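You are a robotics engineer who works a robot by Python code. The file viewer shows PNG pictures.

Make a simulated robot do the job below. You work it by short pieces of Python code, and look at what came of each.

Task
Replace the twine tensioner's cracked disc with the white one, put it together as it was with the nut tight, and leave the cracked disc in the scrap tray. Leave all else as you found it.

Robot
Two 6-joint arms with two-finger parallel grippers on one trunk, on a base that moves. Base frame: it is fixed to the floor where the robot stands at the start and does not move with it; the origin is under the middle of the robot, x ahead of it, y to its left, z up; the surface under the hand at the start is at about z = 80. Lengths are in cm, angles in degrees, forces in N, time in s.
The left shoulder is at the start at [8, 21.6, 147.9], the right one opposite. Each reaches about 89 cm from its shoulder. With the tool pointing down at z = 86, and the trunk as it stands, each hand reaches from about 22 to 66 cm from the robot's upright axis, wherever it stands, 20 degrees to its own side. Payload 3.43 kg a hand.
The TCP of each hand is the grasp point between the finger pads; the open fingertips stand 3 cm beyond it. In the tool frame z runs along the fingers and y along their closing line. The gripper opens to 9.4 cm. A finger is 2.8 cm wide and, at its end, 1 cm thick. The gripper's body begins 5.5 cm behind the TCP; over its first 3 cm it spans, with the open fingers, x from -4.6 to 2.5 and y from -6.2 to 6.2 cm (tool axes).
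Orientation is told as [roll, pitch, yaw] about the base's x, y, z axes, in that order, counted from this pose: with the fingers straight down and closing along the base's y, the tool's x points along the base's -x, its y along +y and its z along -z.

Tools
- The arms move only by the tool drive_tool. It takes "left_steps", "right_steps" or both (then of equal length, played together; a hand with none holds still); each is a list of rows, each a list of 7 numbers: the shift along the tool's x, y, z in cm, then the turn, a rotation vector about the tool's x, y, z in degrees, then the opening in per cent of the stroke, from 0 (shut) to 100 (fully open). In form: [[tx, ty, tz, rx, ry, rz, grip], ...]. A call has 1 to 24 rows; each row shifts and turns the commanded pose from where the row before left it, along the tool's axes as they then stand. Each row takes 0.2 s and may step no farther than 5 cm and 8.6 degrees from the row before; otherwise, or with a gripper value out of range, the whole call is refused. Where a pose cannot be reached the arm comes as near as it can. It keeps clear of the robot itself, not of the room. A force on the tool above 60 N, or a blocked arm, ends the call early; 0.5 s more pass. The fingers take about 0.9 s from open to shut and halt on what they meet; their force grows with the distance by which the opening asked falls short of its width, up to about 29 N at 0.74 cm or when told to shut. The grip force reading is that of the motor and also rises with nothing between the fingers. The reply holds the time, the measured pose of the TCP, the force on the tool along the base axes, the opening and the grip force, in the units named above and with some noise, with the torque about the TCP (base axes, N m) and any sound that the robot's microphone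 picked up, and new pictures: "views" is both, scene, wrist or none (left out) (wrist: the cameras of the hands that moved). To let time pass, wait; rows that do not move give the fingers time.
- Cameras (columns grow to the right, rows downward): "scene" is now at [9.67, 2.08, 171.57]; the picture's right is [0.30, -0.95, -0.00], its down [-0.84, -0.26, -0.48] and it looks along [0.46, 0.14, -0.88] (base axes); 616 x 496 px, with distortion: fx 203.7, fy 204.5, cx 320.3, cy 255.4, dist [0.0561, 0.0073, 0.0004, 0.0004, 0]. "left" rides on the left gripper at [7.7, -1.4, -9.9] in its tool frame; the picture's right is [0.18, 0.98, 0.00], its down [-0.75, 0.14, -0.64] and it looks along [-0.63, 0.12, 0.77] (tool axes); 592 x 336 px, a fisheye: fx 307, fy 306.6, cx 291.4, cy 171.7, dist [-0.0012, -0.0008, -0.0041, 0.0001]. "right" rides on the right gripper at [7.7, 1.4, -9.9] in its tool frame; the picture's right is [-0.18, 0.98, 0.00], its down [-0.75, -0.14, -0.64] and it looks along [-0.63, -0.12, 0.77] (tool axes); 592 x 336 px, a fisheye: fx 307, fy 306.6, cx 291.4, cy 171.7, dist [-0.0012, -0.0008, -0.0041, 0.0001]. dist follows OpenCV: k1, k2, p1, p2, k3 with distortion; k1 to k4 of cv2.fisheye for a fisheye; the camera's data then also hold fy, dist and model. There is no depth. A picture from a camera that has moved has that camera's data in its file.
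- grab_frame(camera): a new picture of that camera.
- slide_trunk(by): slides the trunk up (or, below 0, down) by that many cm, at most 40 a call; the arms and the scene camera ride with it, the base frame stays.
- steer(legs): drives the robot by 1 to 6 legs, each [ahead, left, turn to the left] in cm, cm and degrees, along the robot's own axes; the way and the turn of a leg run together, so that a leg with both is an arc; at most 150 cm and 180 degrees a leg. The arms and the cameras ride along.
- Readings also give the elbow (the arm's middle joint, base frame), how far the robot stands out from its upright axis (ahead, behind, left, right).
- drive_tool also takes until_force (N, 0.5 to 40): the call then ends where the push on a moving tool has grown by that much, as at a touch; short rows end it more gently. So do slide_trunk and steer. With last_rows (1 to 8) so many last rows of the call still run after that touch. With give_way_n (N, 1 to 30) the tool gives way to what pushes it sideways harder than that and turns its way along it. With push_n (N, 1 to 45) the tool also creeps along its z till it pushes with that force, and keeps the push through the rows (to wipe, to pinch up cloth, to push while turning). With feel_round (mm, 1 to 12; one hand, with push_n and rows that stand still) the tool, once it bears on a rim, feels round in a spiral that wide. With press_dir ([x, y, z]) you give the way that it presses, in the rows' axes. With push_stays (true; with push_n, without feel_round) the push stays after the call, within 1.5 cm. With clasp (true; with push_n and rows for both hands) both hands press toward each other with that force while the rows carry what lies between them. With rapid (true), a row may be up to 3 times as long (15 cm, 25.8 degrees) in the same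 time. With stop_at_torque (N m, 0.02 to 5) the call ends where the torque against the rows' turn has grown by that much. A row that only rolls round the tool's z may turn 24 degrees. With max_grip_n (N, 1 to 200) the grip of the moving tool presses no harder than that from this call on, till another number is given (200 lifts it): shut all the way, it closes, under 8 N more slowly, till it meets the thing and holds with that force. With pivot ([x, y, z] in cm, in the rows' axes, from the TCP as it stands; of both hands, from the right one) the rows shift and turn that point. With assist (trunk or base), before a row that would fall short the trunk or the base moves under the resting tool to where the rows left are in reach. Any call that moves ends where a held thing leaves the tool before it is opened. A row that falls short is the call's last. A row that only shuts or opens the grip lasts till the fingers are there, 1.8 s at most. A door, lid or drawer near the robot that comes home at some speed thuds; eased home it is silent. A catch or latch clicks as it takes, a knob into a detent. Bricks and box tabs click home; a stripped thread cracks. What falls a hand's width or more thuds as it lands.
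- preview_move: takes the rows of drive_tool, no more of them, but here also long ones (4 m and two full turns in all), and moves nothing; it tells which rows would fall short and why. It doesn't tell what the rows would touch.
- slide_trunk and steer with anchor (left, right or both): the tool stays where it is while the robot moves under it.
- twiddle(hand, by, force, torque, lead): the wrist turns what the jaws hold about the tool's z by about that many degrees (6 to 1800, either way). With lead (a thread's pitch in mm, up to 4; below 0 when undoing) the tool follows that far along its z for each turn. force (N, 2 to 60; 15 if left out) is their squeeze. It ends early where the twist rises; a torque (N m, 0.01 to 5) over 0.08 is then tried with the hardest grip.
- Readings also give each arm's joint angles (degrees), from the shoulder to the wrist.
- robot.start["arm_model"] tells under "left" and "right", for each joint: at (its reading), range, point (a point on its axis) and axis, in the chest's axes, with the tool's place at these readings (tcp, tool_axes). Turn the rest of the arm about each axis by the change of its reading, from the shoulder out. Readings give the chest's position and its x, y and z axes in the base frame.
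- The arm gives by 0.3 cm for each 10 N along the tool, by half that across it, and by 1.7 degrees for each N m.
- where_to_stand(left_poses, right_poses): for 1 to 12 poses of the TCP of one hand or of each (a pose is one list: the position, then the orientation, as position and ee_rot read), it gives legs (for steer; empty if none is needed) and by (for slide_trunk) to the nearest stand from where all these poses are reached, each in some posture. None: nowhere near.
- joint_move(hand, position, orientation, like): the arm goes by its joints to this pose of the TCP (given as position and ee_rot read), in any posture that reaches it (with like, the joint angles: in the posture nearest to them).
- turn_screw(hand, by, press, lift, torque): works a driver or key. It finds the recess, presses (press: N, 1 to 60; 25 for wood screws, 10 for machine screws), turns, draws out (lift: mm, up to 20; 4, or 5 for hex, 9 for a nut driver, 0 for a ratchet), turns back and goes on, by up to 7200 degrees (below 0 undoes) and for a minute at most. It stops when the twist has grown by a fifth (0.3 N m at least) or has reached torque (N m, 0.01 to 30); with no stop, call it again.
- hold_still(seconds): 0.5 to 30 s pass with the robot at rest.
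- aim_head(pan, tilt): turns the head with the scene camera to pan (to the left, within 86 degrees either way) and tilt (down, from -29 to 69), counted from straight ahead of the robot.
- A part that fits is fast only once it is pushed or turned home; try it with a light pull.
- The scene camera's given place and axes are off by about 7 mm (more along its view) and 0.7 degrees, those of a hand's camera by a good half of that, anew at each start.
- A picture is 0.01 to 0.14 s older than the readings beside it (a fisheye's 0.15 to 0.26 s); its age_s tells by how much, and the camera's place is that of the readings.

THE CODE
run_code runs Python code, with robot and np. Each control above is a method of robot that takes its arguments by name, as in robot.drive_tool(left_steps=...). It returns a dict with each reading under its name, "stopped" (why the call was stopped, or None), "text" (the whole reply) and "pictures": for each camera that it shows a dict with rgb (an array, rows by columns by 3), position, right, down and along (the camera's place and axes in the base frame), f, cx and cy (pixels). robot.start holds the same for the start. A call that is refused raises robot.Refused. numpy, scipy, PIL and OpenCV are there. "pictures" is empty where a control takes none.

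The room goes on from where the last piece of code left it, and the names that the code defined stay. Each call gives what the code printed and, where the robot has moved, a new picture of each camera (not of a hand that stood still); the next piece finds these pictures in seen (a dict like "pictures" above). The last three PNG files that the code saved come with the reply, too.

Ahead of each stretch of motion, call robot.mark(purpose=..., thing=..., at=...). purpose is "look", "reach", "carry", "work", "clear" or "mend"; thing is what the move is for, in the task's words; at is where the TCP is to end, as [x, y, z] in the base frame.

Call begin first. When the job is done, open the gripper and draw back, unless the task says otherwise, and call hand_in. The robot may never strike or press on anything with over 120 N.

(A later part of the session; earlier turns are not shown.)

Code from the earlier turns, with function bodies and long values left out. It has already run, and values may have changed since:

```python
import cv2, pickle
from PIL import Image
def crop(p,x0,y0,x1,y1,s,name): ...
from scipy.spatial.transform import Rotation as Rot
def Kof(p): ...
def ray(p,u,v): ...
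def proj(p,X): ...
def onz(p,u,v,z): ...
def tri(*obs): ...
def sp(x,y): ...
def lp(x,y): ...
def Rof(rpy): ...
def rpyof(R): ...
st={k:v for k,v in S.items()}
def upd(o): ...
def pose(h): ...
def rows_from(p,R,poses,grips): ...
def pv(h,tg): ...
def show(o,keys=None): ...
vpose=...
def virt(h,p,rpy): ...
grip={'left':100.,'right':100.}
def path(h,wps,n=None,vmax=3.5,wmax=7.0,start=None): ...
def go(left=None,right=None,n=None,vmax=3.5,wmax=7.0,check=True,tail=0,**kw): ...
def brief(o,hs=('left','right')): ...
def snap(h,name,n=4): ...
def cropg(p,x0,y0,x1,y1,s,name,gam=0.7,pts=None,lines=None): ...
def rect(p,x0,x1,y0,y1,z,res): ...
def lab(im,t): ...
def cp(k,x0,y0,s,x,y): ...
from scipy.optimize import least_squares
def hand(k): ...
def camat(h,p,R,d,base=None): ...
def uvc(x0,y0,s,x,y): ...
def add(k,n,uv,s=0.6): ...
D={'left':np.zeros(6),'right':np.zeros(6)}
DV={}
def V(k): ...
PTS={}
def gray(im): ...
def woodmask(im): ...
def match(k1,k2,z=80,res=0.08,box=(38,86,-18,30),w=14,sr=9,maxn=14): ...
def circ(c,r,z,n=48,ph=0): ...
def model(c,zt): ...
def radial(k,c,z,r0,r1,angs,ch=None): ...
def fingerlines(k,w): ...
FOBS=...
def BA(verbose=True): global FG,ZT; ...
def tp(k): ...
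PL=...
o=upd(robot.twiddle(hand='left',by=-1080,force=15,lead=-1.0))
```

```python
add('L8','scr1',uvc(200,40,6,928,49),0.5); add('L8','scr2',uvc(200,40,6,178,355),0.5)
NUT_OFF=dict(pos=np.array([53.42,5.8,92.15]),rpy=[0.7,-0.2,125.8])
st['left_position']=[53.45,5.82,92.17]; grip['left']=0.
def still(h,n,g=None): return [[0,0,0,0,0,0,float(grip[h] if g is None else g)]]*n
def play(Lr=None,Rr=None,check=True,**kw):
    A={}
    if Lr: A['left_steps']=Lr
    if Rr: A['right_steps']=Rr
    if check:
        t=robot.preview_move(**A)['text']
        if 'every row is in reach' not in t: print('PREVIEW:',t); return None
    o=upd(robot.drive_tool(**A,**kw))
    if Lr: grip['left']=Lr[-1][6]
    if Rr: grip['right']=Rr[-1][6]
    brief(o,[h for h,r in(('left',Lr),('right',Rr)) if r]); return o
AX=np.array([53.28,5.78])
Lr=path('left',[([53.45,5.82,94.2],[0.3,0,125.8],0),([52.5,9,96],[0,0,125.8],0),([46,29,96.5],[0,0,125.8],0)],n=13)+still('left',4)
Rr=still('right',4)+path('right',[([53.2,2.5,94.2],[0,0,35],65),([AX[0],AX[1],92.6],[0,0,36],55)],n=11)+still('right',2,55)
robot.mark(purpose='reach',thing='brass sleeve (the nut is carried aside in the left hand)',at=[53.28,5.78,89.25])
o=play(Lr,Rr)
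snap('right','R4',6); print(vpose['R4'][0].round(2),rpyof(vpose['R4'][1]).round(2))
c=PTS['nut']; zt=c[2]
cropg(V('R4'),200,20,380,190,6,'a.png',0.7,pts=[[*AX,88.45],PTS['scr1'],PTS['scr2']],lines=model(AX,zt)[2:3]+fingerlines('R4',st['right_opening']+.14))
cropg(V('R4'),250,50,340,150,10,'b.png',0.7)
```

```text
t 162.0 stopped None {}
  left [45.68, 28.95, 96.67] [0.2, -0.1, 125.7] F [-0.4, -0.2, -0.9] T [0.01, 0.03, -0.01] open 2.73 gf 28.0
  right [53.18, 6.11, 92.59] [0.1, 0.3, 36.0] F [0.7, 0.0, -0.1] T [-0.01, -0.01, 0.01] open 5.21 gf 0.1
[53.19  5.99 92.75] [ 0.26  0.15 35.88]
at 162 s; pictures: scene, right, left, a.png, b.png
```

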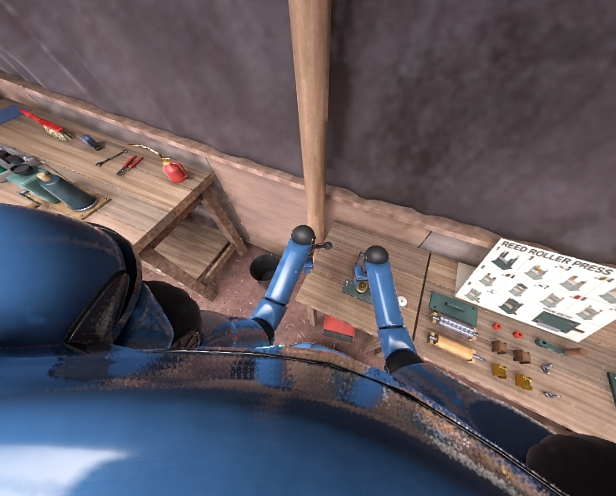

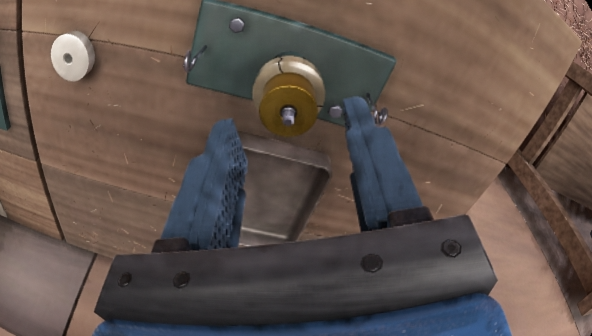

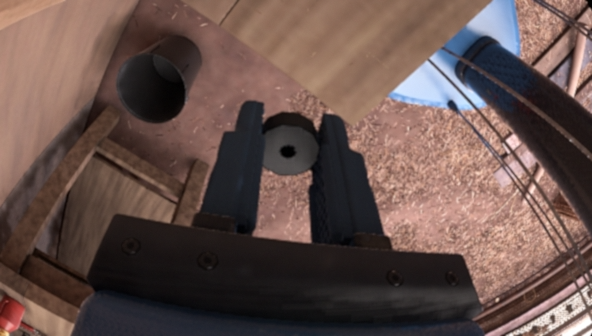

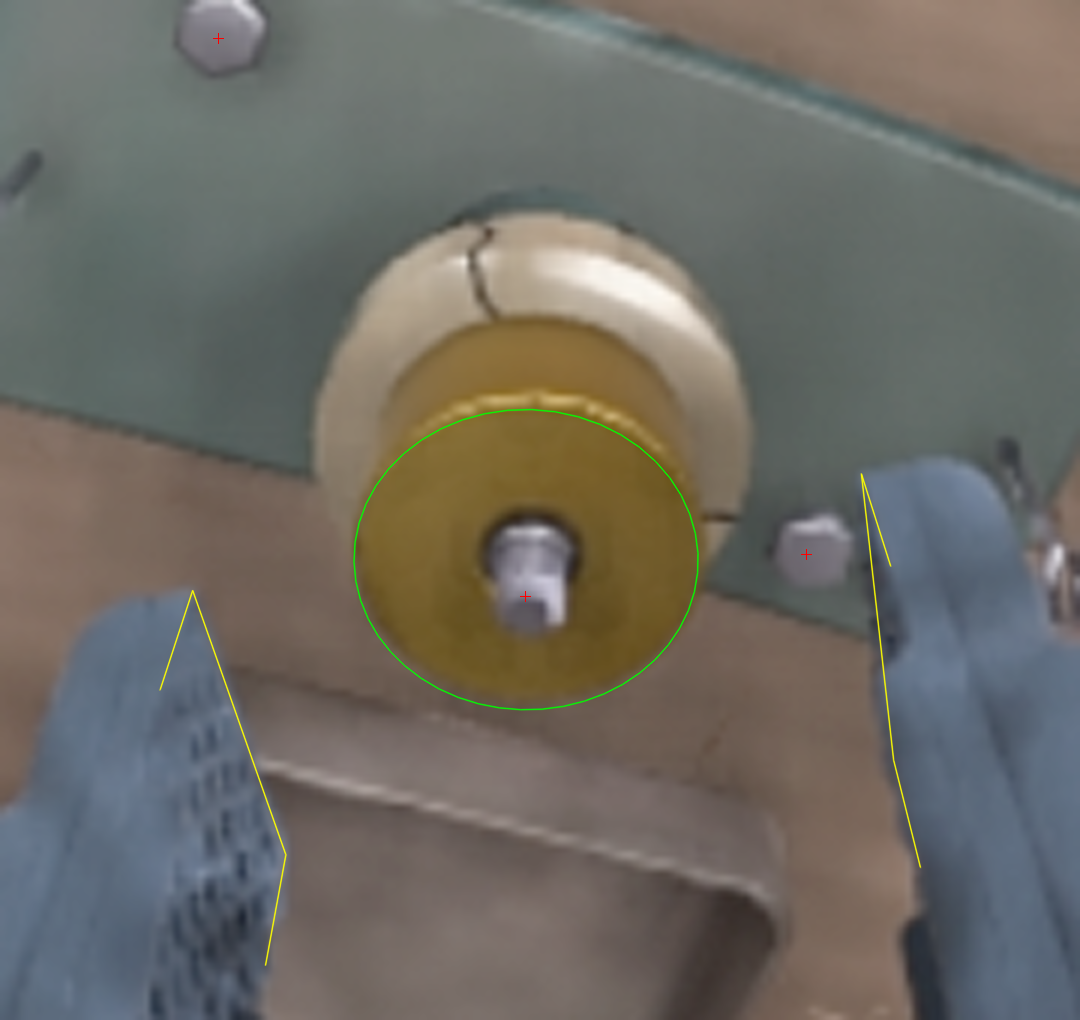

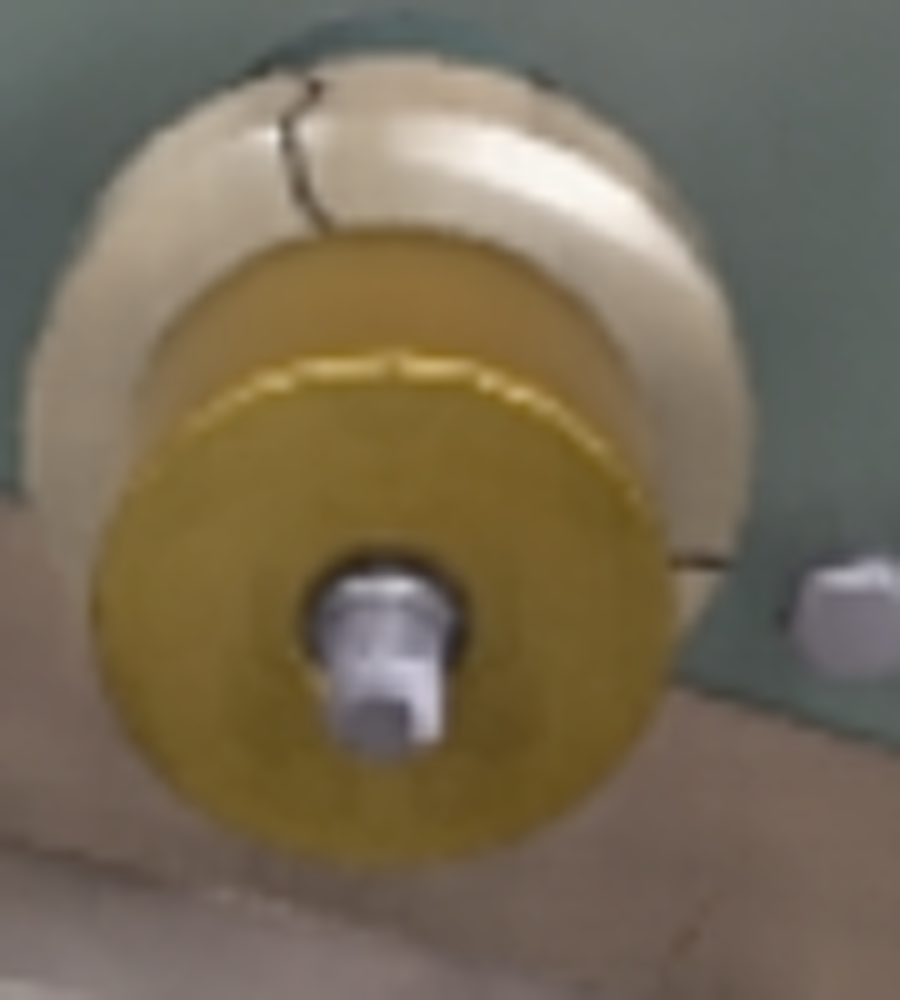

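```python
add('R4','scr1',uvc(200,20,6,220,35),0.5); add('R4','scr2',uvc(200,20,6,812,552),0.5); add('R4','eR',uvc(200,20,6,35,160),1); add('R4','eL',uvc(200,20,6,1007,447),1)
FOBS+=[('right',5.21,1,-1,*uvc(200,20,6,191,591)),('right',5.21,1,1,*uvc(200,20,6,862,472)),('right',5.21,-1,-1,*uvc(200,20,6,287,855))]
for k in ['L0','L4','L7','R2','R0','R1']:
    m=match('R4',k); PL+=m; print(k,len(m),end='; ')
BA()
AX=(PTS['nut'][:2]*2+PTS['nutB'][:2])/3; print('AX',AX)
def onaxis(k,uv,ax=None):
    ax=AX if ax is None else ax
    o,d=ray(V(k),*uv); t=((ax-o[:2])@d[:2])/(d[:2]@d[:2]); return (o+t*d).round(3)
print('stud tip',onaxis('R4',uvc(250,50,10,381,725)),'sleeve top',onaxis('R4',uvc(250,50,10,387,622)))
p,R=tp('R4'); print(p.round(2),rpyof(R).round(2))
def stack(c,zs=87.8): return [(circ(c,1.55,zs),(0,255,0)),(circ(c,1.55,zs-2),(0,255,0)),(circ(c,2.25,zs-2),(0,0,255)),(circ(c,2.25,zs-3.2),(0,0,255)),(circ(c,.4,zs),(255,0,0))]
cropg(V('R4'),250,50,340,150,10,'a.png',0.7,lines=stack(AX))
cropg(V('R4'),40,20,110,90,12,'b.png',1.2,pts=[PTS['white']],lines=[(circ(PTS['white'],2.25,81.1),(0,0,255)),(circ(PTS['white'],2.25,79.9),(0,0,255))])
```

```text
L0 7; L4 10; L7 2; R2 14; R0 10; R1 10; cost 117.6 L [ 0.34 -0.09  0.03 -0.07 -0.17 -0.36] [0.04 0.02 0.1  0.05 0.07 0.08] 
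R [ 0.19  0.11  0.09 -0.03  0.27  0.56] [0.04 0.02 0.1  0.06 0.09 0.09] 
finger [1.37 2.98 0.15] table 79.9 0.11
  c1 [50.96 -1.81 80.52] [0.09 0.1  0.16]
  c2 [49.15 12.78 80.62] [0.09 0.07 0.16]
  eL [52.5  12.15 80.89] [0.07 0.06 0.15]
  eR [54.05 -0.57 80.81] [0.08 0.06 0.16]
  nut [53.25  5.8  89.71] [0.05 0.04 0.11]
  nutB [53.31  5.79 90.22] [0.06 0.07 0.14]
  scr1 [51.63  1.07 81.16] [0.04 0.04 0.11]
  scr2 [54.94 10.54 81.12] [0.04 0.04 0.12]
  white [ 58.54 -12.33  81.3 ] [0.07 0.06 0.14]
rms [0.43, 0.55, 0.26, 0.54]
worst []
{'L0': [0.01, 0.03, 0.03, -0.04, -0.05, -0.03], 'L2': [0.13, 0.04, 0.0, 0.12, 0.06, 0.06], 'R0': [0.02, 0.02, -0.02, -0.01, -0.04, -0.01], 'R2': [-0.06, -0.04, -0.05, 0.04, -0.06, -0.1], 'L1': [-0.06, -0.08, 0.11, -0.15, -0.14, -0.01], 'R1': [-0.02, 0.01, 0.05, 0.06, -0.01, 0.01], 'L3': [-0.11, 0.21, 0.28, -0.07, -0.2, -0.36], 'L4': [0.07, 0.14, -0.03, 0.04, 0.02, -0.02], 'L6': [-0.05, 0.03, 0.01, -0.03, 0.05, 0.06], 'L7': [-0.05, -0.13, -0.07, -0.04, 0.0, 0.07], 'L8': [-0.03, -0.19, 0.01, -0.05, 0.01, -0.0], 'R4': [0.08, 0.02, -0.03, -0.11, -0.02, -0.0]}
AX [53.26743872  5.79420293]
stud tip [53.269  5.79  88.895] sleeve top [53.261  5.808 87.776]
[53.26  6.02 92.71] [ 0.17  0.2  35.87]
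at 162 s; pictures: a.png, b.png
```

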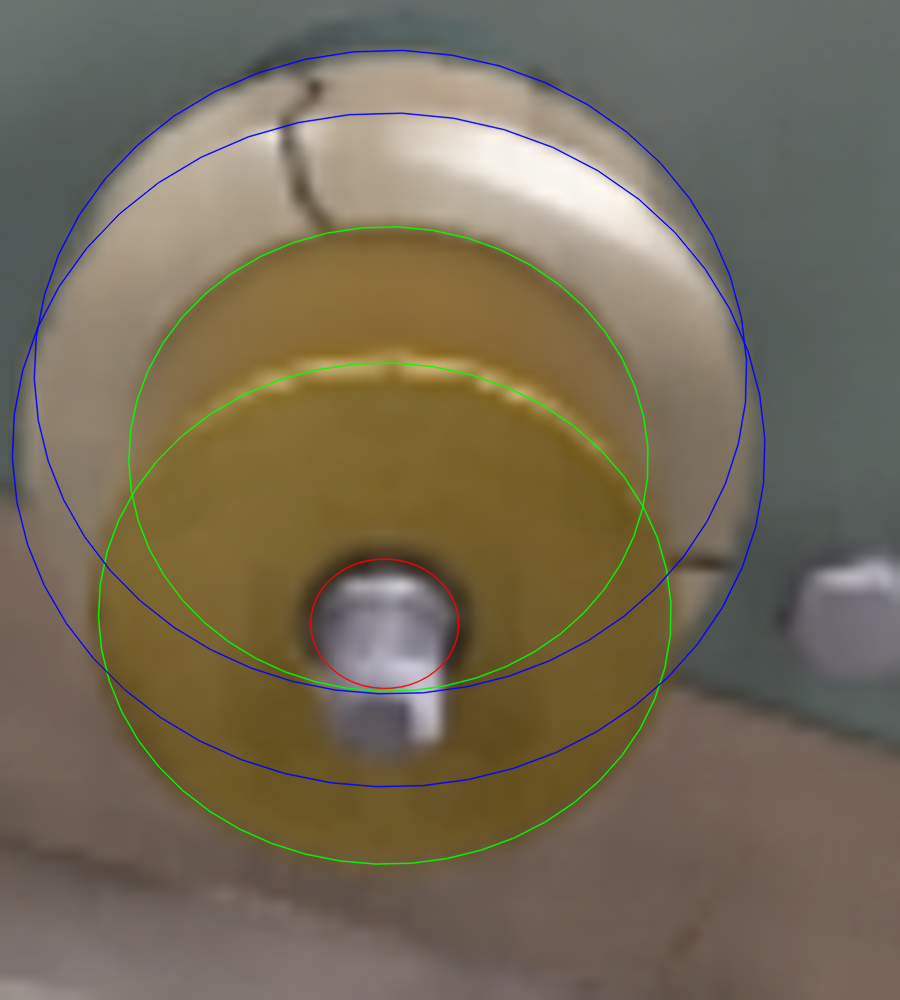

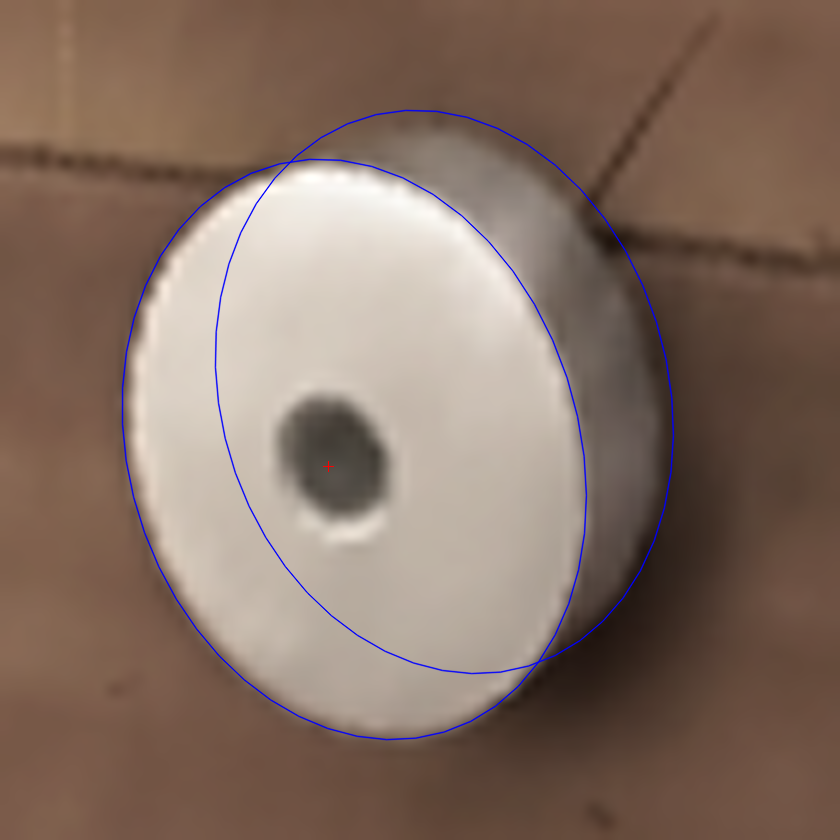

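```python
def setpose(h,p,R):
    st[h+'_position']=list(p); st[h+'_ee_rot']=list(rpyof(R))
setpose('right',*tp('R4'))
Rr=path('right',[([AX[0],AX[1],89.3],[0,0,36],44)],n=4)+still('right',1,0)+still('right',2,0)
o=play(None,Rr,max_grip_n=15)
print(o.get('right_mean force'))
snap('right','R5',6); print(vpose['R5'][0].round(2),rpyof(vpose['R5'][1]).round(2))
cropg(V('R5'),200,40,380,210,6,'a.png',0.7,pts=[[*AX,88.9],PTS['scr1'],PTS['scr2']],lines=stack(AX)[:1])
```

```text
t 165.5 stopped None {}
  right [53.17, 5.79, 89.29] [0.2, -0.3, 36.2] F [-1.7, 1.9, 0.3] T [0.04, 0.1, 0.03] open 3.01 gf 14.4
[-1.99, 2.0, 0.43]
[53.32  5.74 89.43] [ 0.39 -0.28 36.  ]
at 166 s; pictures: scene, right, a.png
```

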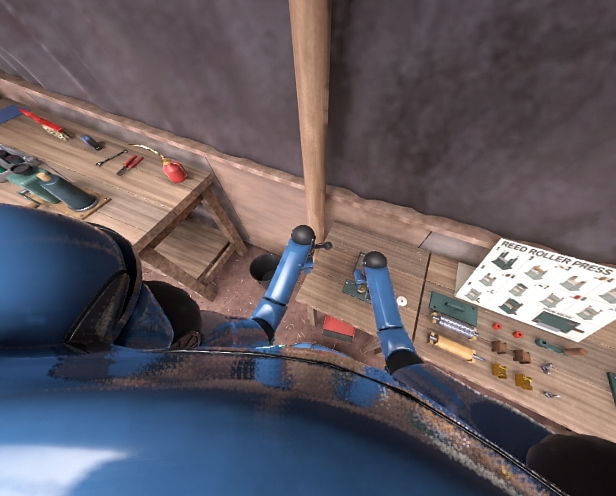

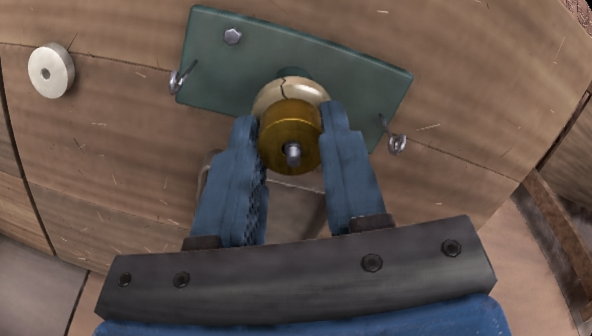

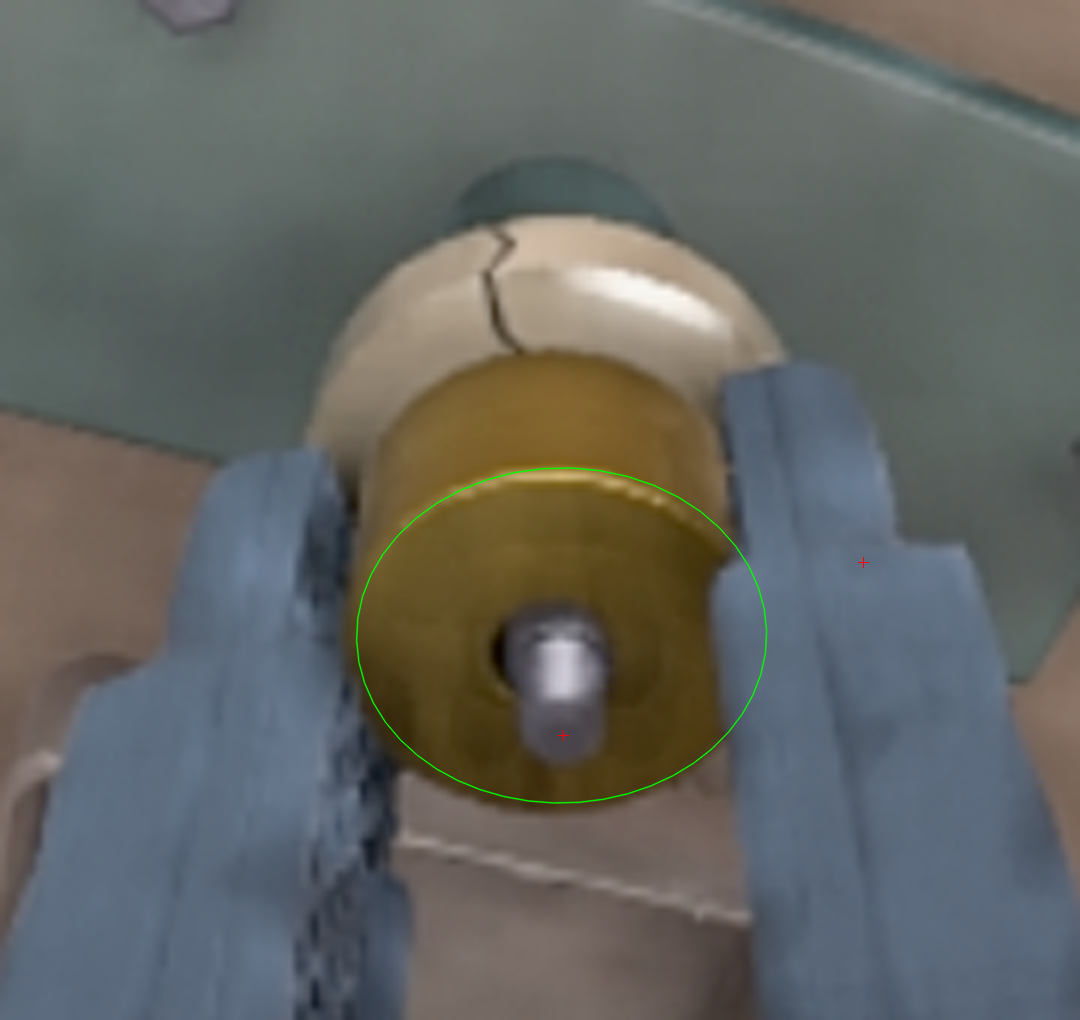

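```python
def toolcam(h): return camat(h,np.zeros(3),np.eye(3),D[h])
def intool(h,uv,z):
    o_,d=ray(toolcam(h),*uv); return (o_+d*(z-o_[2])/d[2]).round(3)
print('stud tip in tool',intool('right',uvc(200,40,6,562,742),0.46),'sleeve hole',intool('right',uvc(200,40,6,549,655),1.56))
p0=np.array([53.25,5.76,89.36]); Rr0=Rof([0.3,-0.3,36.1])
up=[(p0+[-0.06,0.08,0.4],Rof([0.1,-0.1,36])),(p0+[-0.06,0.08,1.5],Rof([0,0,36])),(p0+[-0.06,0.08,2.8],Rof([0,0,36])),(p0+[-0.06,0.08,3.9],Rof([0,0,36])),(p0+[-0.1,-0.05,4.5],Rof([0,0,36]))]
Rr=rows_from(p0,Rr0,up,[0]*5)+path('right',[([51.5,-1,93.2],[0,0,36],0),([49.3,-8,88],[0,0,36],0),([49,-9,84.3],[0,0,36],0)],start=up[-1],n=9)
robot.mark(purpose='carry',thing='brass sleeve',at=[49,-9,83.45])
o=play(None,Rr)
if o and not o['stopped']:
    o=play(None,[[0,0,0.3,0,0,0,0]]*5,until_force=2.5)
snap('right','R6',6); print(vpose['R6'][0].round(2),rpyof(vpose['R6'][1]).round(2))
cropg(V('R6'),200,40,380,210,6,'a.png',0.7)
```

```text
stud tip in tool [0.013 0.069 0.46 ] sleeve hole [ 0.004 -0.031  1.56 ]
t 168.7 stopped None {}
  right [49.1, -9.28, 84.28] [-0.4, -0.1, 36.1] F [0.7, -0.1, -1.4] T [0.0, 0.01, -0.01] open 2.96 gf 14.1
t 170.1 stopped stopped in row 5 (right hand): the force on the tool changed by as much as was asked; the commanded pose now lies on the row's line, as far along as the tool got {}
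  right [49.3, -9.2, 83.58] [-0.4, 0.0, 36.1] F [1.0, -0.7, -1.7] T [-0.02, 0.01, -0.01] open 2.96 gf 14.4
[49.24 -9.22 83.54] [-1.800e-01 -1.000e-02  3.611e+01]
at 170 s; pictures: scene, right, a.png
```

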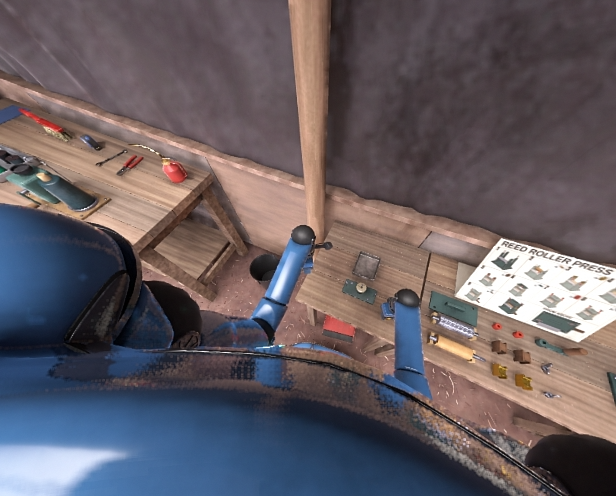

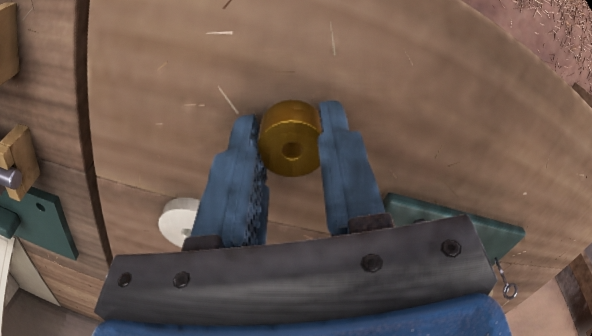

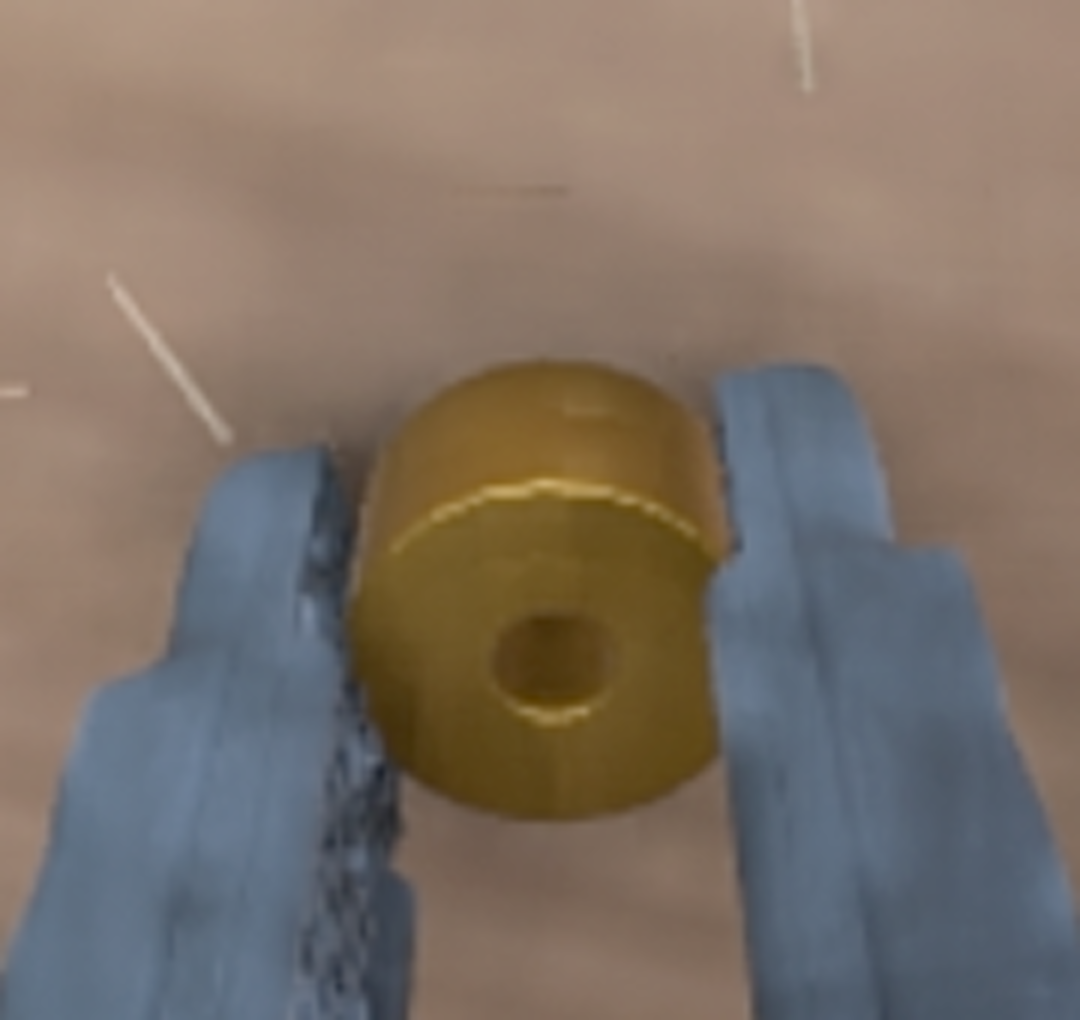

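```python
SLV=np.array([49.27,-9.21,83.5])
st['right_position']=[49.27,-9.21,83.56]; st['right_ee_rot']=[-0.3,0,36.1]
robot.mark(purpose='clear',thing='brass sleeve',at=[49.27,-9.21,87])
o=play(None,[[0,0,0.08,0,0,0,0],[0,0,0,0,0,0,46]])
snap('right','R7',4)
robot.mark(purpose='reach',thing='cracked disc',at=[53.27,5.79,87.75])
st['right_position']=list((np.array(st['right_position'])+SLV)/2)
o=go(right=[([49.27,-9.21,86.2],[0,0,36],48),([50,-6.5,91],[0,0,36],56),([52.3,2,93.2],[0,0,36],62),([AX[0],AX[1]-0.15,92.4],[0,0,36],64)],tail=2)
snap('right','R8',6); print(vpose['R8'][0].round(2),rpyof(vpose['R8'][1]).round(2))
cropg(V('R8'),230,20,350,150,8,'a.png',0.8,pts=[[*AX,88.9]],lines=stack(AX)[2:3])
cropg(V('R8'),230,20,350,150,8,'b.png',0.8)
```

```text
t 171.0 stopped None {}
  right [49.19, -9.09, 83.34] [-0.3, -0.2, 36.0] F [-0.5, -0.2, 0.8] T [0.0, -0.03, 0.01] open 4.32 gf 0.1
t 173.4 stopped None {}
  right [53.17, 5.65, 92.31] [0.1, 0.1, 36.0] F [-0.3, -0.8, 0.5] T [0.05, 0.0, 0.02] open 5.94 gf 0.1
[53.23  5.57 92.43] [1.400e-01 3.000e-02 3.604e+01]
at 173 s; pictures: scene, right, a.png, b.png
```

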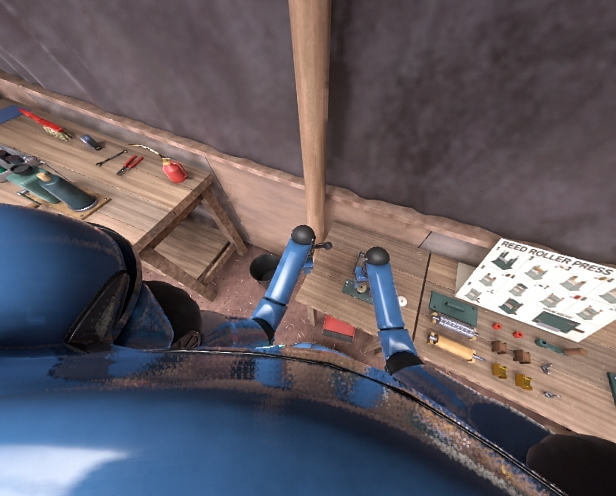

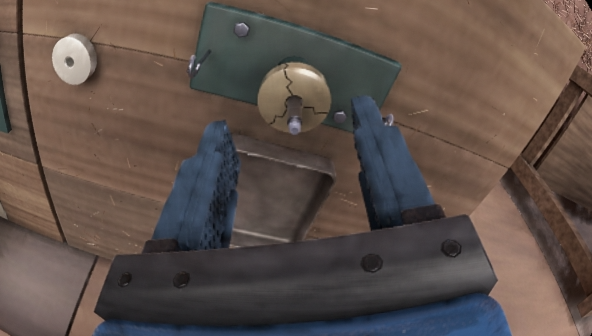

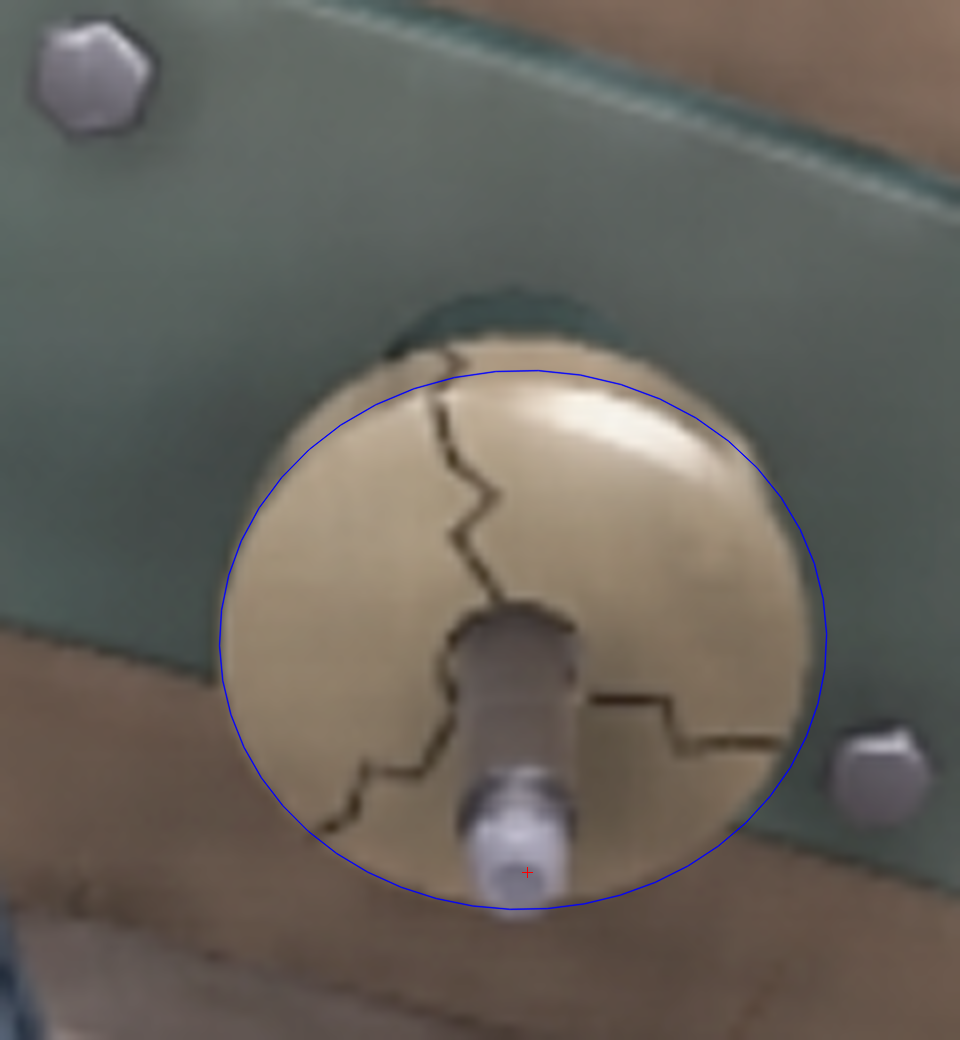

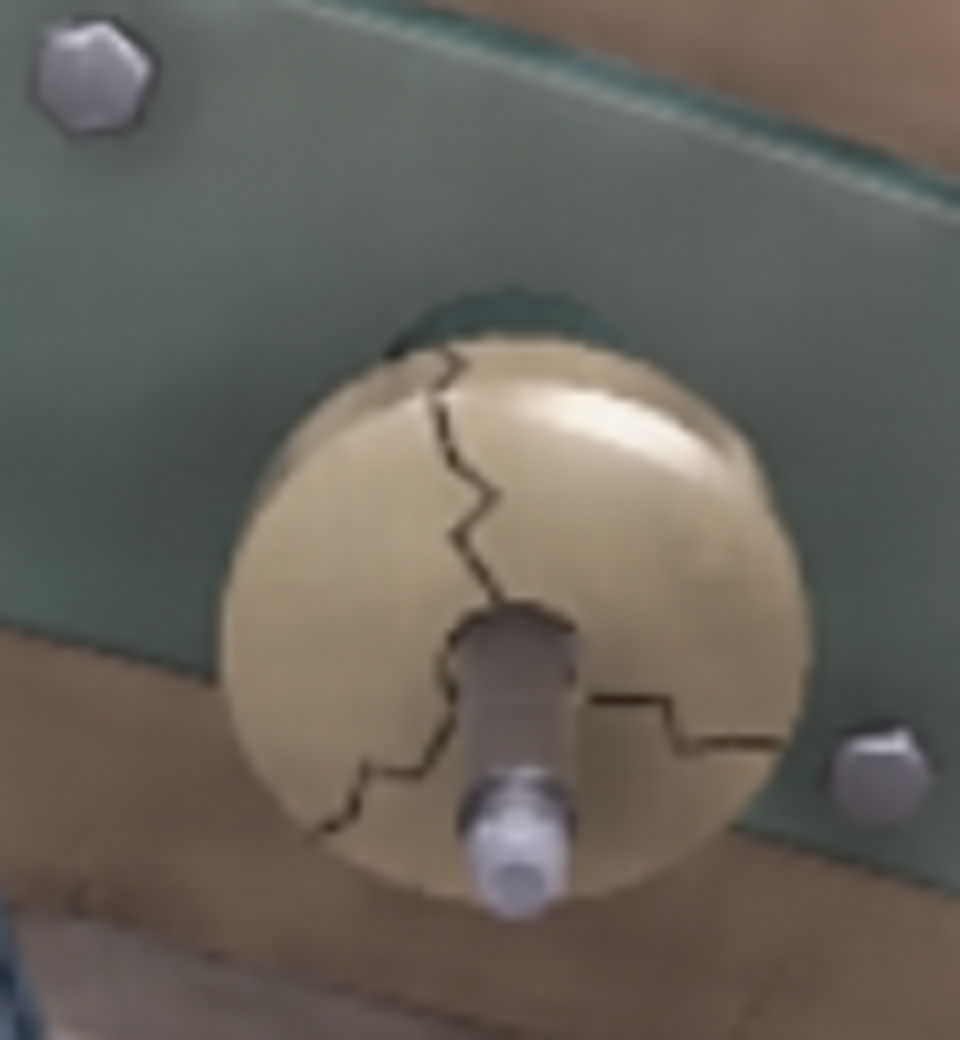

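```python
PTS['tip']=np.array([53.269,5.79,88.9])
def loc(k,obs,sp=0.08,sr=0.1):
    p,R=vpose[k]
    def f(e):
        c=camat(hand(k),p+e[:3],Rot.from_rotvec(e[3:],degrees=True).as_matrix()@R,D[hand(k)])
        return np.concatenate([(proj(c,PTS[n])[0]-uv)/0.5 for n,uv in obs.items()]+[e[:3]/sp,e[3:]/sr])
    s=least_squares(f,np.zeros(6)); DV[k]=s.x; q,Q=tp(k)
    print(k,'loc',q.round(2),rpyof(Q).round(2),'d',s.x.round(2),'res px',(s.fun[:-6]*.5).round(1)); return q,Q
pR=loc('R8',{'scr1':uvc(230,20,8,93,78),'scr2':uvc(230,20,8,880,780),'tip':uvc(230,20,8,518,878)})
ims=[]
for k in ['R0','R1','L4','L7','R8','L1']:
    im=rect(V(k),55,77,-2,20,82.6,0.05)
    for x in range(56,77,2): cv2.putText(im,str(x),(0,int((77-x)/.05)+4),0,0.4,(255,255,0),1); cv2.line(im,(20,int((77-x)/.05)),(28,int((77-x)/.05)),(255,255,0),1)
    for y in range(0,20,2): cv2.putText(im,str(y),(int((20-y)/.05)-5,435),0,0.4,(255,255,0),1)
    ims.append(lab(im,'   '+k))
Image.fromarray(np.vstack([np.hstack(ims[:3]),np.hstack(ims[3:])])).save('a.png')
```

```text
R8 loc [53.16  5.58 92.4 ] [ 0.13  0.1  36.04] d [-0.07  0.02 -0.02 -0.04  0.06  0.01] res px [ 0.1 -0.1 -0.2 -0.8  0.2  0.4]
at 173 s; pictures: a.png
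```

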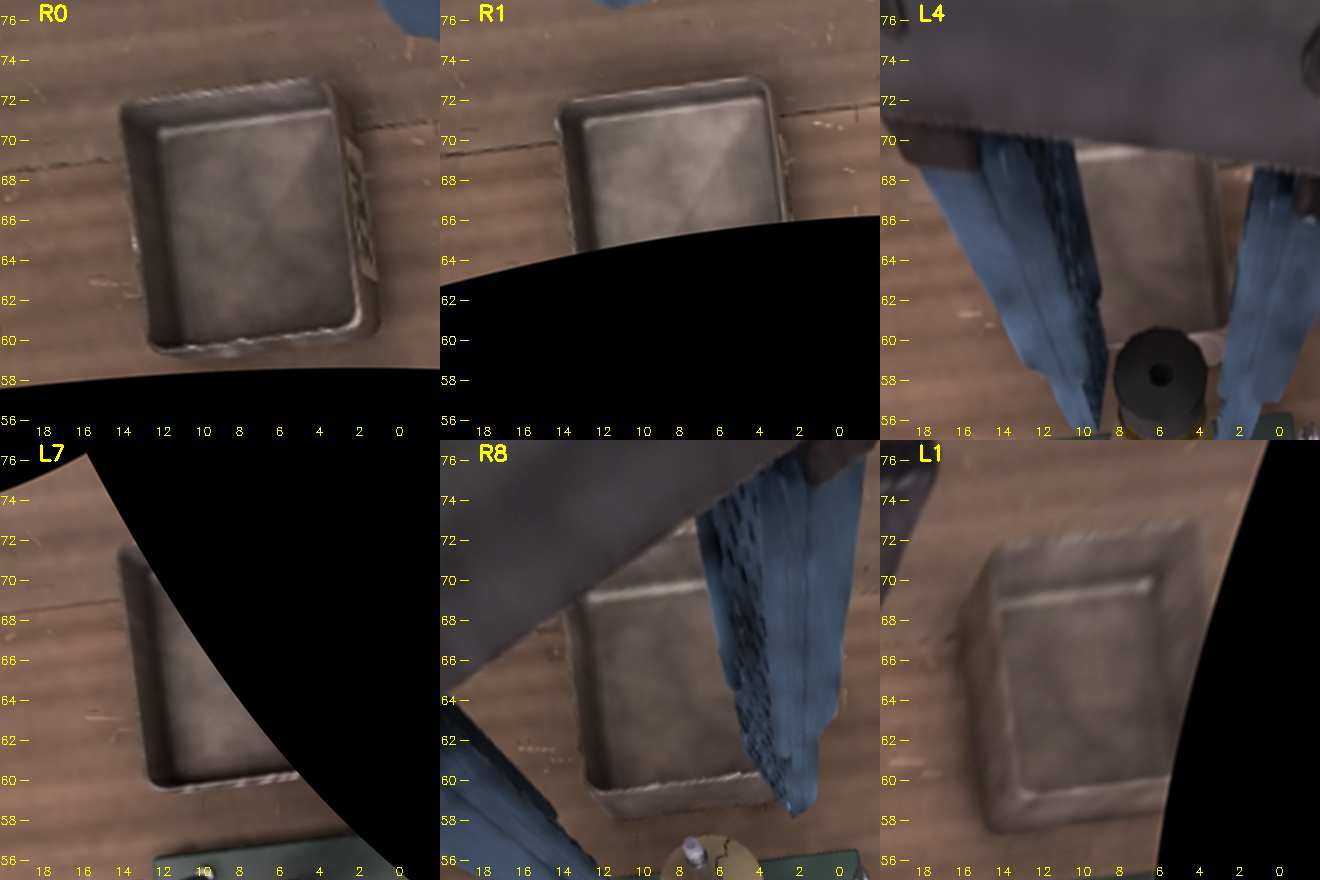

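```python
setpose('right',*pR)
Rr=path('right',[([AX[0],AX[1],87.75],[0,0,36],57)],n=4)+still('right',3,0)
o=play(None,Rr,max_grip_n=10)
print(o.get('right_mean force'))
snap('right','R9',6); print(vpose['R9'][0].round(2),rpyof(vpose['R9'][1]).round(2))
cropg(V('R9'),200,50,380,230,6,'a.png',0.7,pts=[[*AX,88.9],PTS['scr1'],PTS['scr2']],lines=stack(AX)[2:3])
for q in ([64,7.7],[65,7.9],[66,8]): pv('right',[[*AX,93,0,0,36],[*q,88,0,0,12],[*q,83.1,0,0,12]])
```

```text
t 176.4 stopped None {}
  right [53.22, 5.79, 87.67] [0.1, 0.1, 36.0] F [0.2, -0.9, -0.1] T [0.03, 0.0, 0.01] open 4.06 gf 8.4
[-0.13, -0.38, 0.03]
[53.31  5.76 87.85] [ 0.2   0.07 36.03]
right [[np.float64(53.267438723504824), np.float64(5.794202927665727), 93, 0, 0, 36], [64, 7.7, 88, 0, 0, 12], [64, 7.7, 83.1, 0, 0, 12]] 
   every row is in reach
right [[np.float64(53.267438723504824), np.float64(5.794202927665727), 93, 0, 0, 36], [65, 7.9, 88, 0, 0, 12], [65, 7.9, 83.1, 0, 0, 12]] 
   every row is in reach
right [[np.float64(53.267438723504824), np.float64(5.794202927665727), 93, 0, 0, 36], [66, 8, 88, 0, 0, 12], [66, 8, 83.1, 0, 0, 12]] 
   right hand would fall short: row 3 (row 3: the arm is stretched; short by 1.4 cm and 0.0 degrees; the last pose is in reach with the trunk moved by -10.0 cm; with assist the robot looks for a place from which the rows are in reach)
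at 176 s; pictures: scene, right, a.png
```

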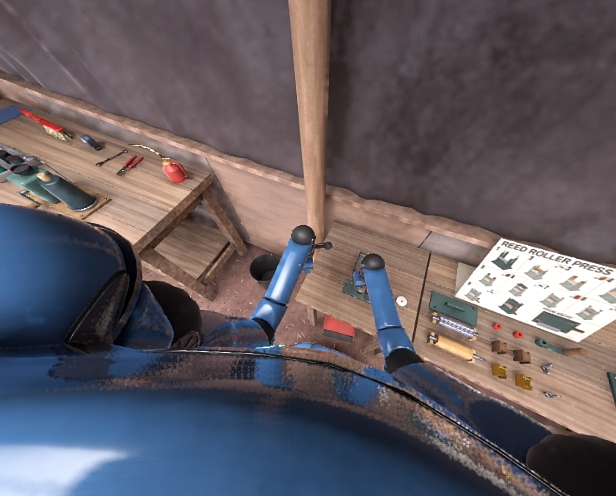

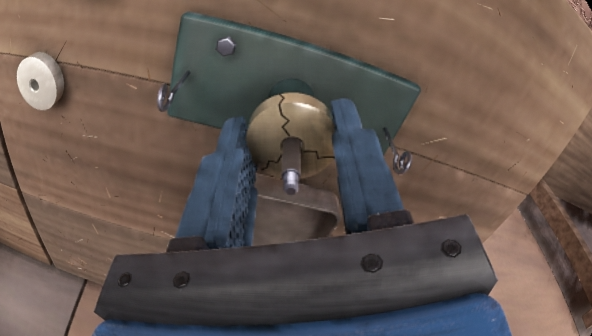

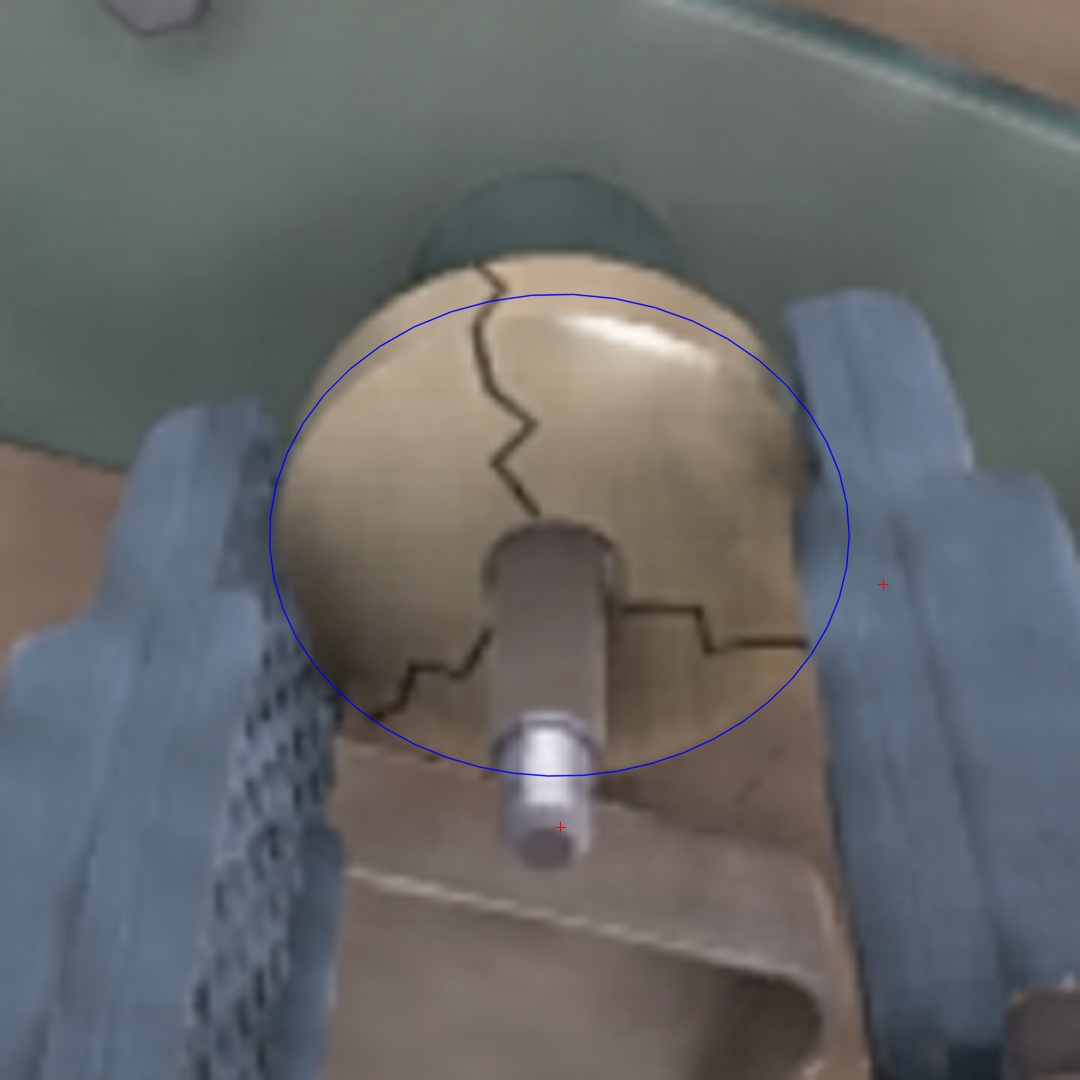

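```python
REF_tip=uvc(200,50,6,548,848); REF_hole=uvc(200,50,6,553,582)
print(intool('right',REF_tip,-1.15),intool('right',REF_hole,1.9))
p0=np.array([53.26,5.78,87.76]); Rr0=Rof([0.15,0.08,36])
up=[(p0+[0,0,dz],Rr0) for dz in (0.5,1.7,3.2,4.5,5.4)]
Rr=rows_from(p0,Rr0,up,[0]*5)+path('right',[([56.5,6.4,93.3],[0,0,30],0),([62.8,7.5,89.5],[0,0,15],0),([64.1,7.7,86.5],[0,0,12],0),([64.1,7.7,83.9],[0,0,12],0)],start=up[-1],n=10)
robot.mark(purpose='carry',thing='cracked disc',at=[64.1,7.7,83.3])
o=play(None,Rr)
if o and not o['stopped']:
    o=play(None,[[0,0,0.16,0,0,0,0]]*7,until_force=2.0)
    print(o['text'])
snap('right','R10',4)
```

```text
[-0.058 -0.038 -1.15 ] [-0.117 -0.026  1.9  ]
t 179.8 stopped None {}
  right [64.18, 7.69, 83.9] [-0.3, 0.3, 12.1] F [-0.6, -0.1, -0.1] T [0.0, 0.02, -0.01] open 4.06 gf 8.6
t 181.2 stopped stopped in row 5 (right hand): the force on the tool changed by as much as was asked; the commanded pose now lies on the row's line, as far along as the tool got {}
  right [64.2, 7.67, 83.61] [-0.2, 0.1, 12.4] F [0.5, 0.6, 1.1] T [0.04, -0.03, 0.01] open 4.06 gf 8.6
t: 181.2
left_position: [45.61, 28.81, 96.53]
left_ee_rot: [0.2, -0.1, 125.7]
left_ft_force: [0.1, -0.6, 0.1]
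left_wrist_torque: [-0.02, 0.0, 0.0]
left_opening: 2.73
left_grasp_force: 27.8
left_joint angles: [-4.9, 1.7, 0.0, 104.8, 0.0, -106.7, 117.6]
left_elbow: [14.39, 24.53, 111.7]
right_position: [64.2, 7.67, 83.61]
right_ee_rot: [-0.2, 0.1, 12.4]
right_ft_force: [0.5, 0.6, 1.1]
right_wrist_torque: [0.04, -0.03, 0.01]
right_opening: 4.06
right_grasp_force: 8.6
right_joint angles: [-17.3, 35.9, 0.0, 29.6, -0.2, -65.6, 18.2]
right_elbow: [40.62, -6.15, 120.85]
right joints allow a turn about the tool's z of: [150.0, -190.0]
trunk travel left (down, up): [-81.0, 3.0]
robot x, y, heading: [7.15, 0.89, 13.0]
stands out: [62.2, 40.3, 34.6, 34.0]
chest position: [6.91, 0.99, 147.86]
chest axes: [[0.9738, 0.2272, -0.0002], [-0.2272, 0.9738, 0.0], [0.0002, 0.0001, 1.0]]
head pan, tilt: [17.4, 61.1]
stopped in row 5 (right hand): the force on the tool changed by as much as was asked; the commanded pose now lies on the row's line, as far along as the tool got
at 181 s; pictures: scene, right
```

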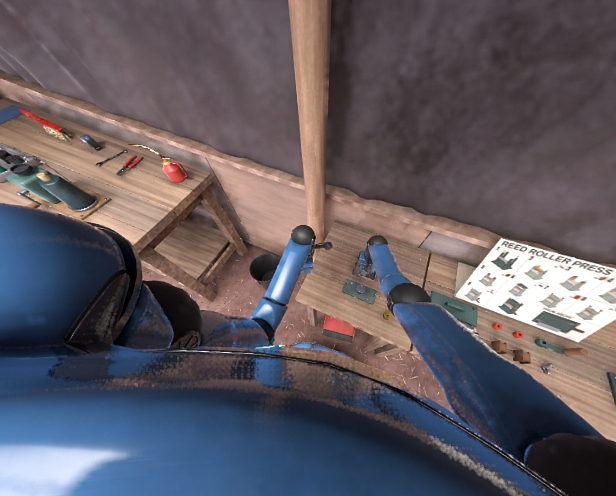

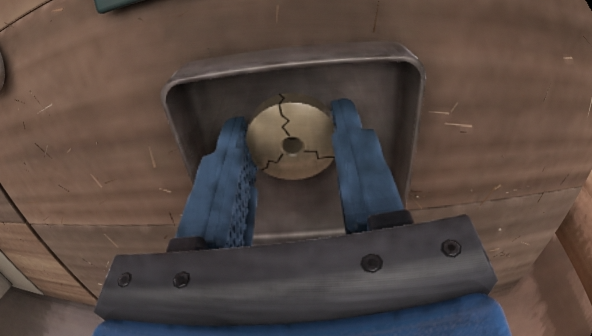

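```python
robot.mark(purpose='clear',thing='cracked disc',at=[64.2,7.67,87])
o=play(None,[[0,0,0,0,0,0,56]],check=False)
W=PTS['white']
robot.mark(purpose='reach',thing='white disc',at=[58.54,-12.33,83.2])
o=go(right=[([64.2,7.65,86.3],[0,0,12.5],57),([63.3,4.5,89],[0,0,17],60),([59.4,-9.5,88.6],[0,0,33],64),([W[0],W[1]+0.1,86.2],[0,0,36],64)],tail=2)
snap('right','R11',6); print(vpose['R11'][0].round(2),rpyof(vpose['R11'][1]).round(2))
cropg(V('R11'),230,40,350,170,8,'a.png',1.0,pts=[W],lines=[(circ(W,2.18,81.15),(0,0,255)),(circ(W,2.18,79.95),(0,0,255))])
cropg(V('R11'),430,80,592,260,6,'b.png',0.8,pts=[PTS['tip'],PTS['scr1'],PTS['scr2']])
```

```text
t 181.8 stopped None {}
  right [64.03, 7.71, 83.43] [-0.2, 0.1, 12.2] F [-0.5, -0.6, 0.0] T [-0.01, -0.02, -0.01] open 5.23 gf 0.0
t 184.4 stopped None {}
  right [58.5, -12.2, 86.35] [-0.1, 0.1, 35.6] F [0.7, 0.4, -0.2] T [0.02, -0.03, -0.02] open 6.14 gf 0.1
[ 58.72 -12.18  86.36] [ 0.08  0.06 35.66]
at 184 s; pictures: scene, right, a.png, b.png
```

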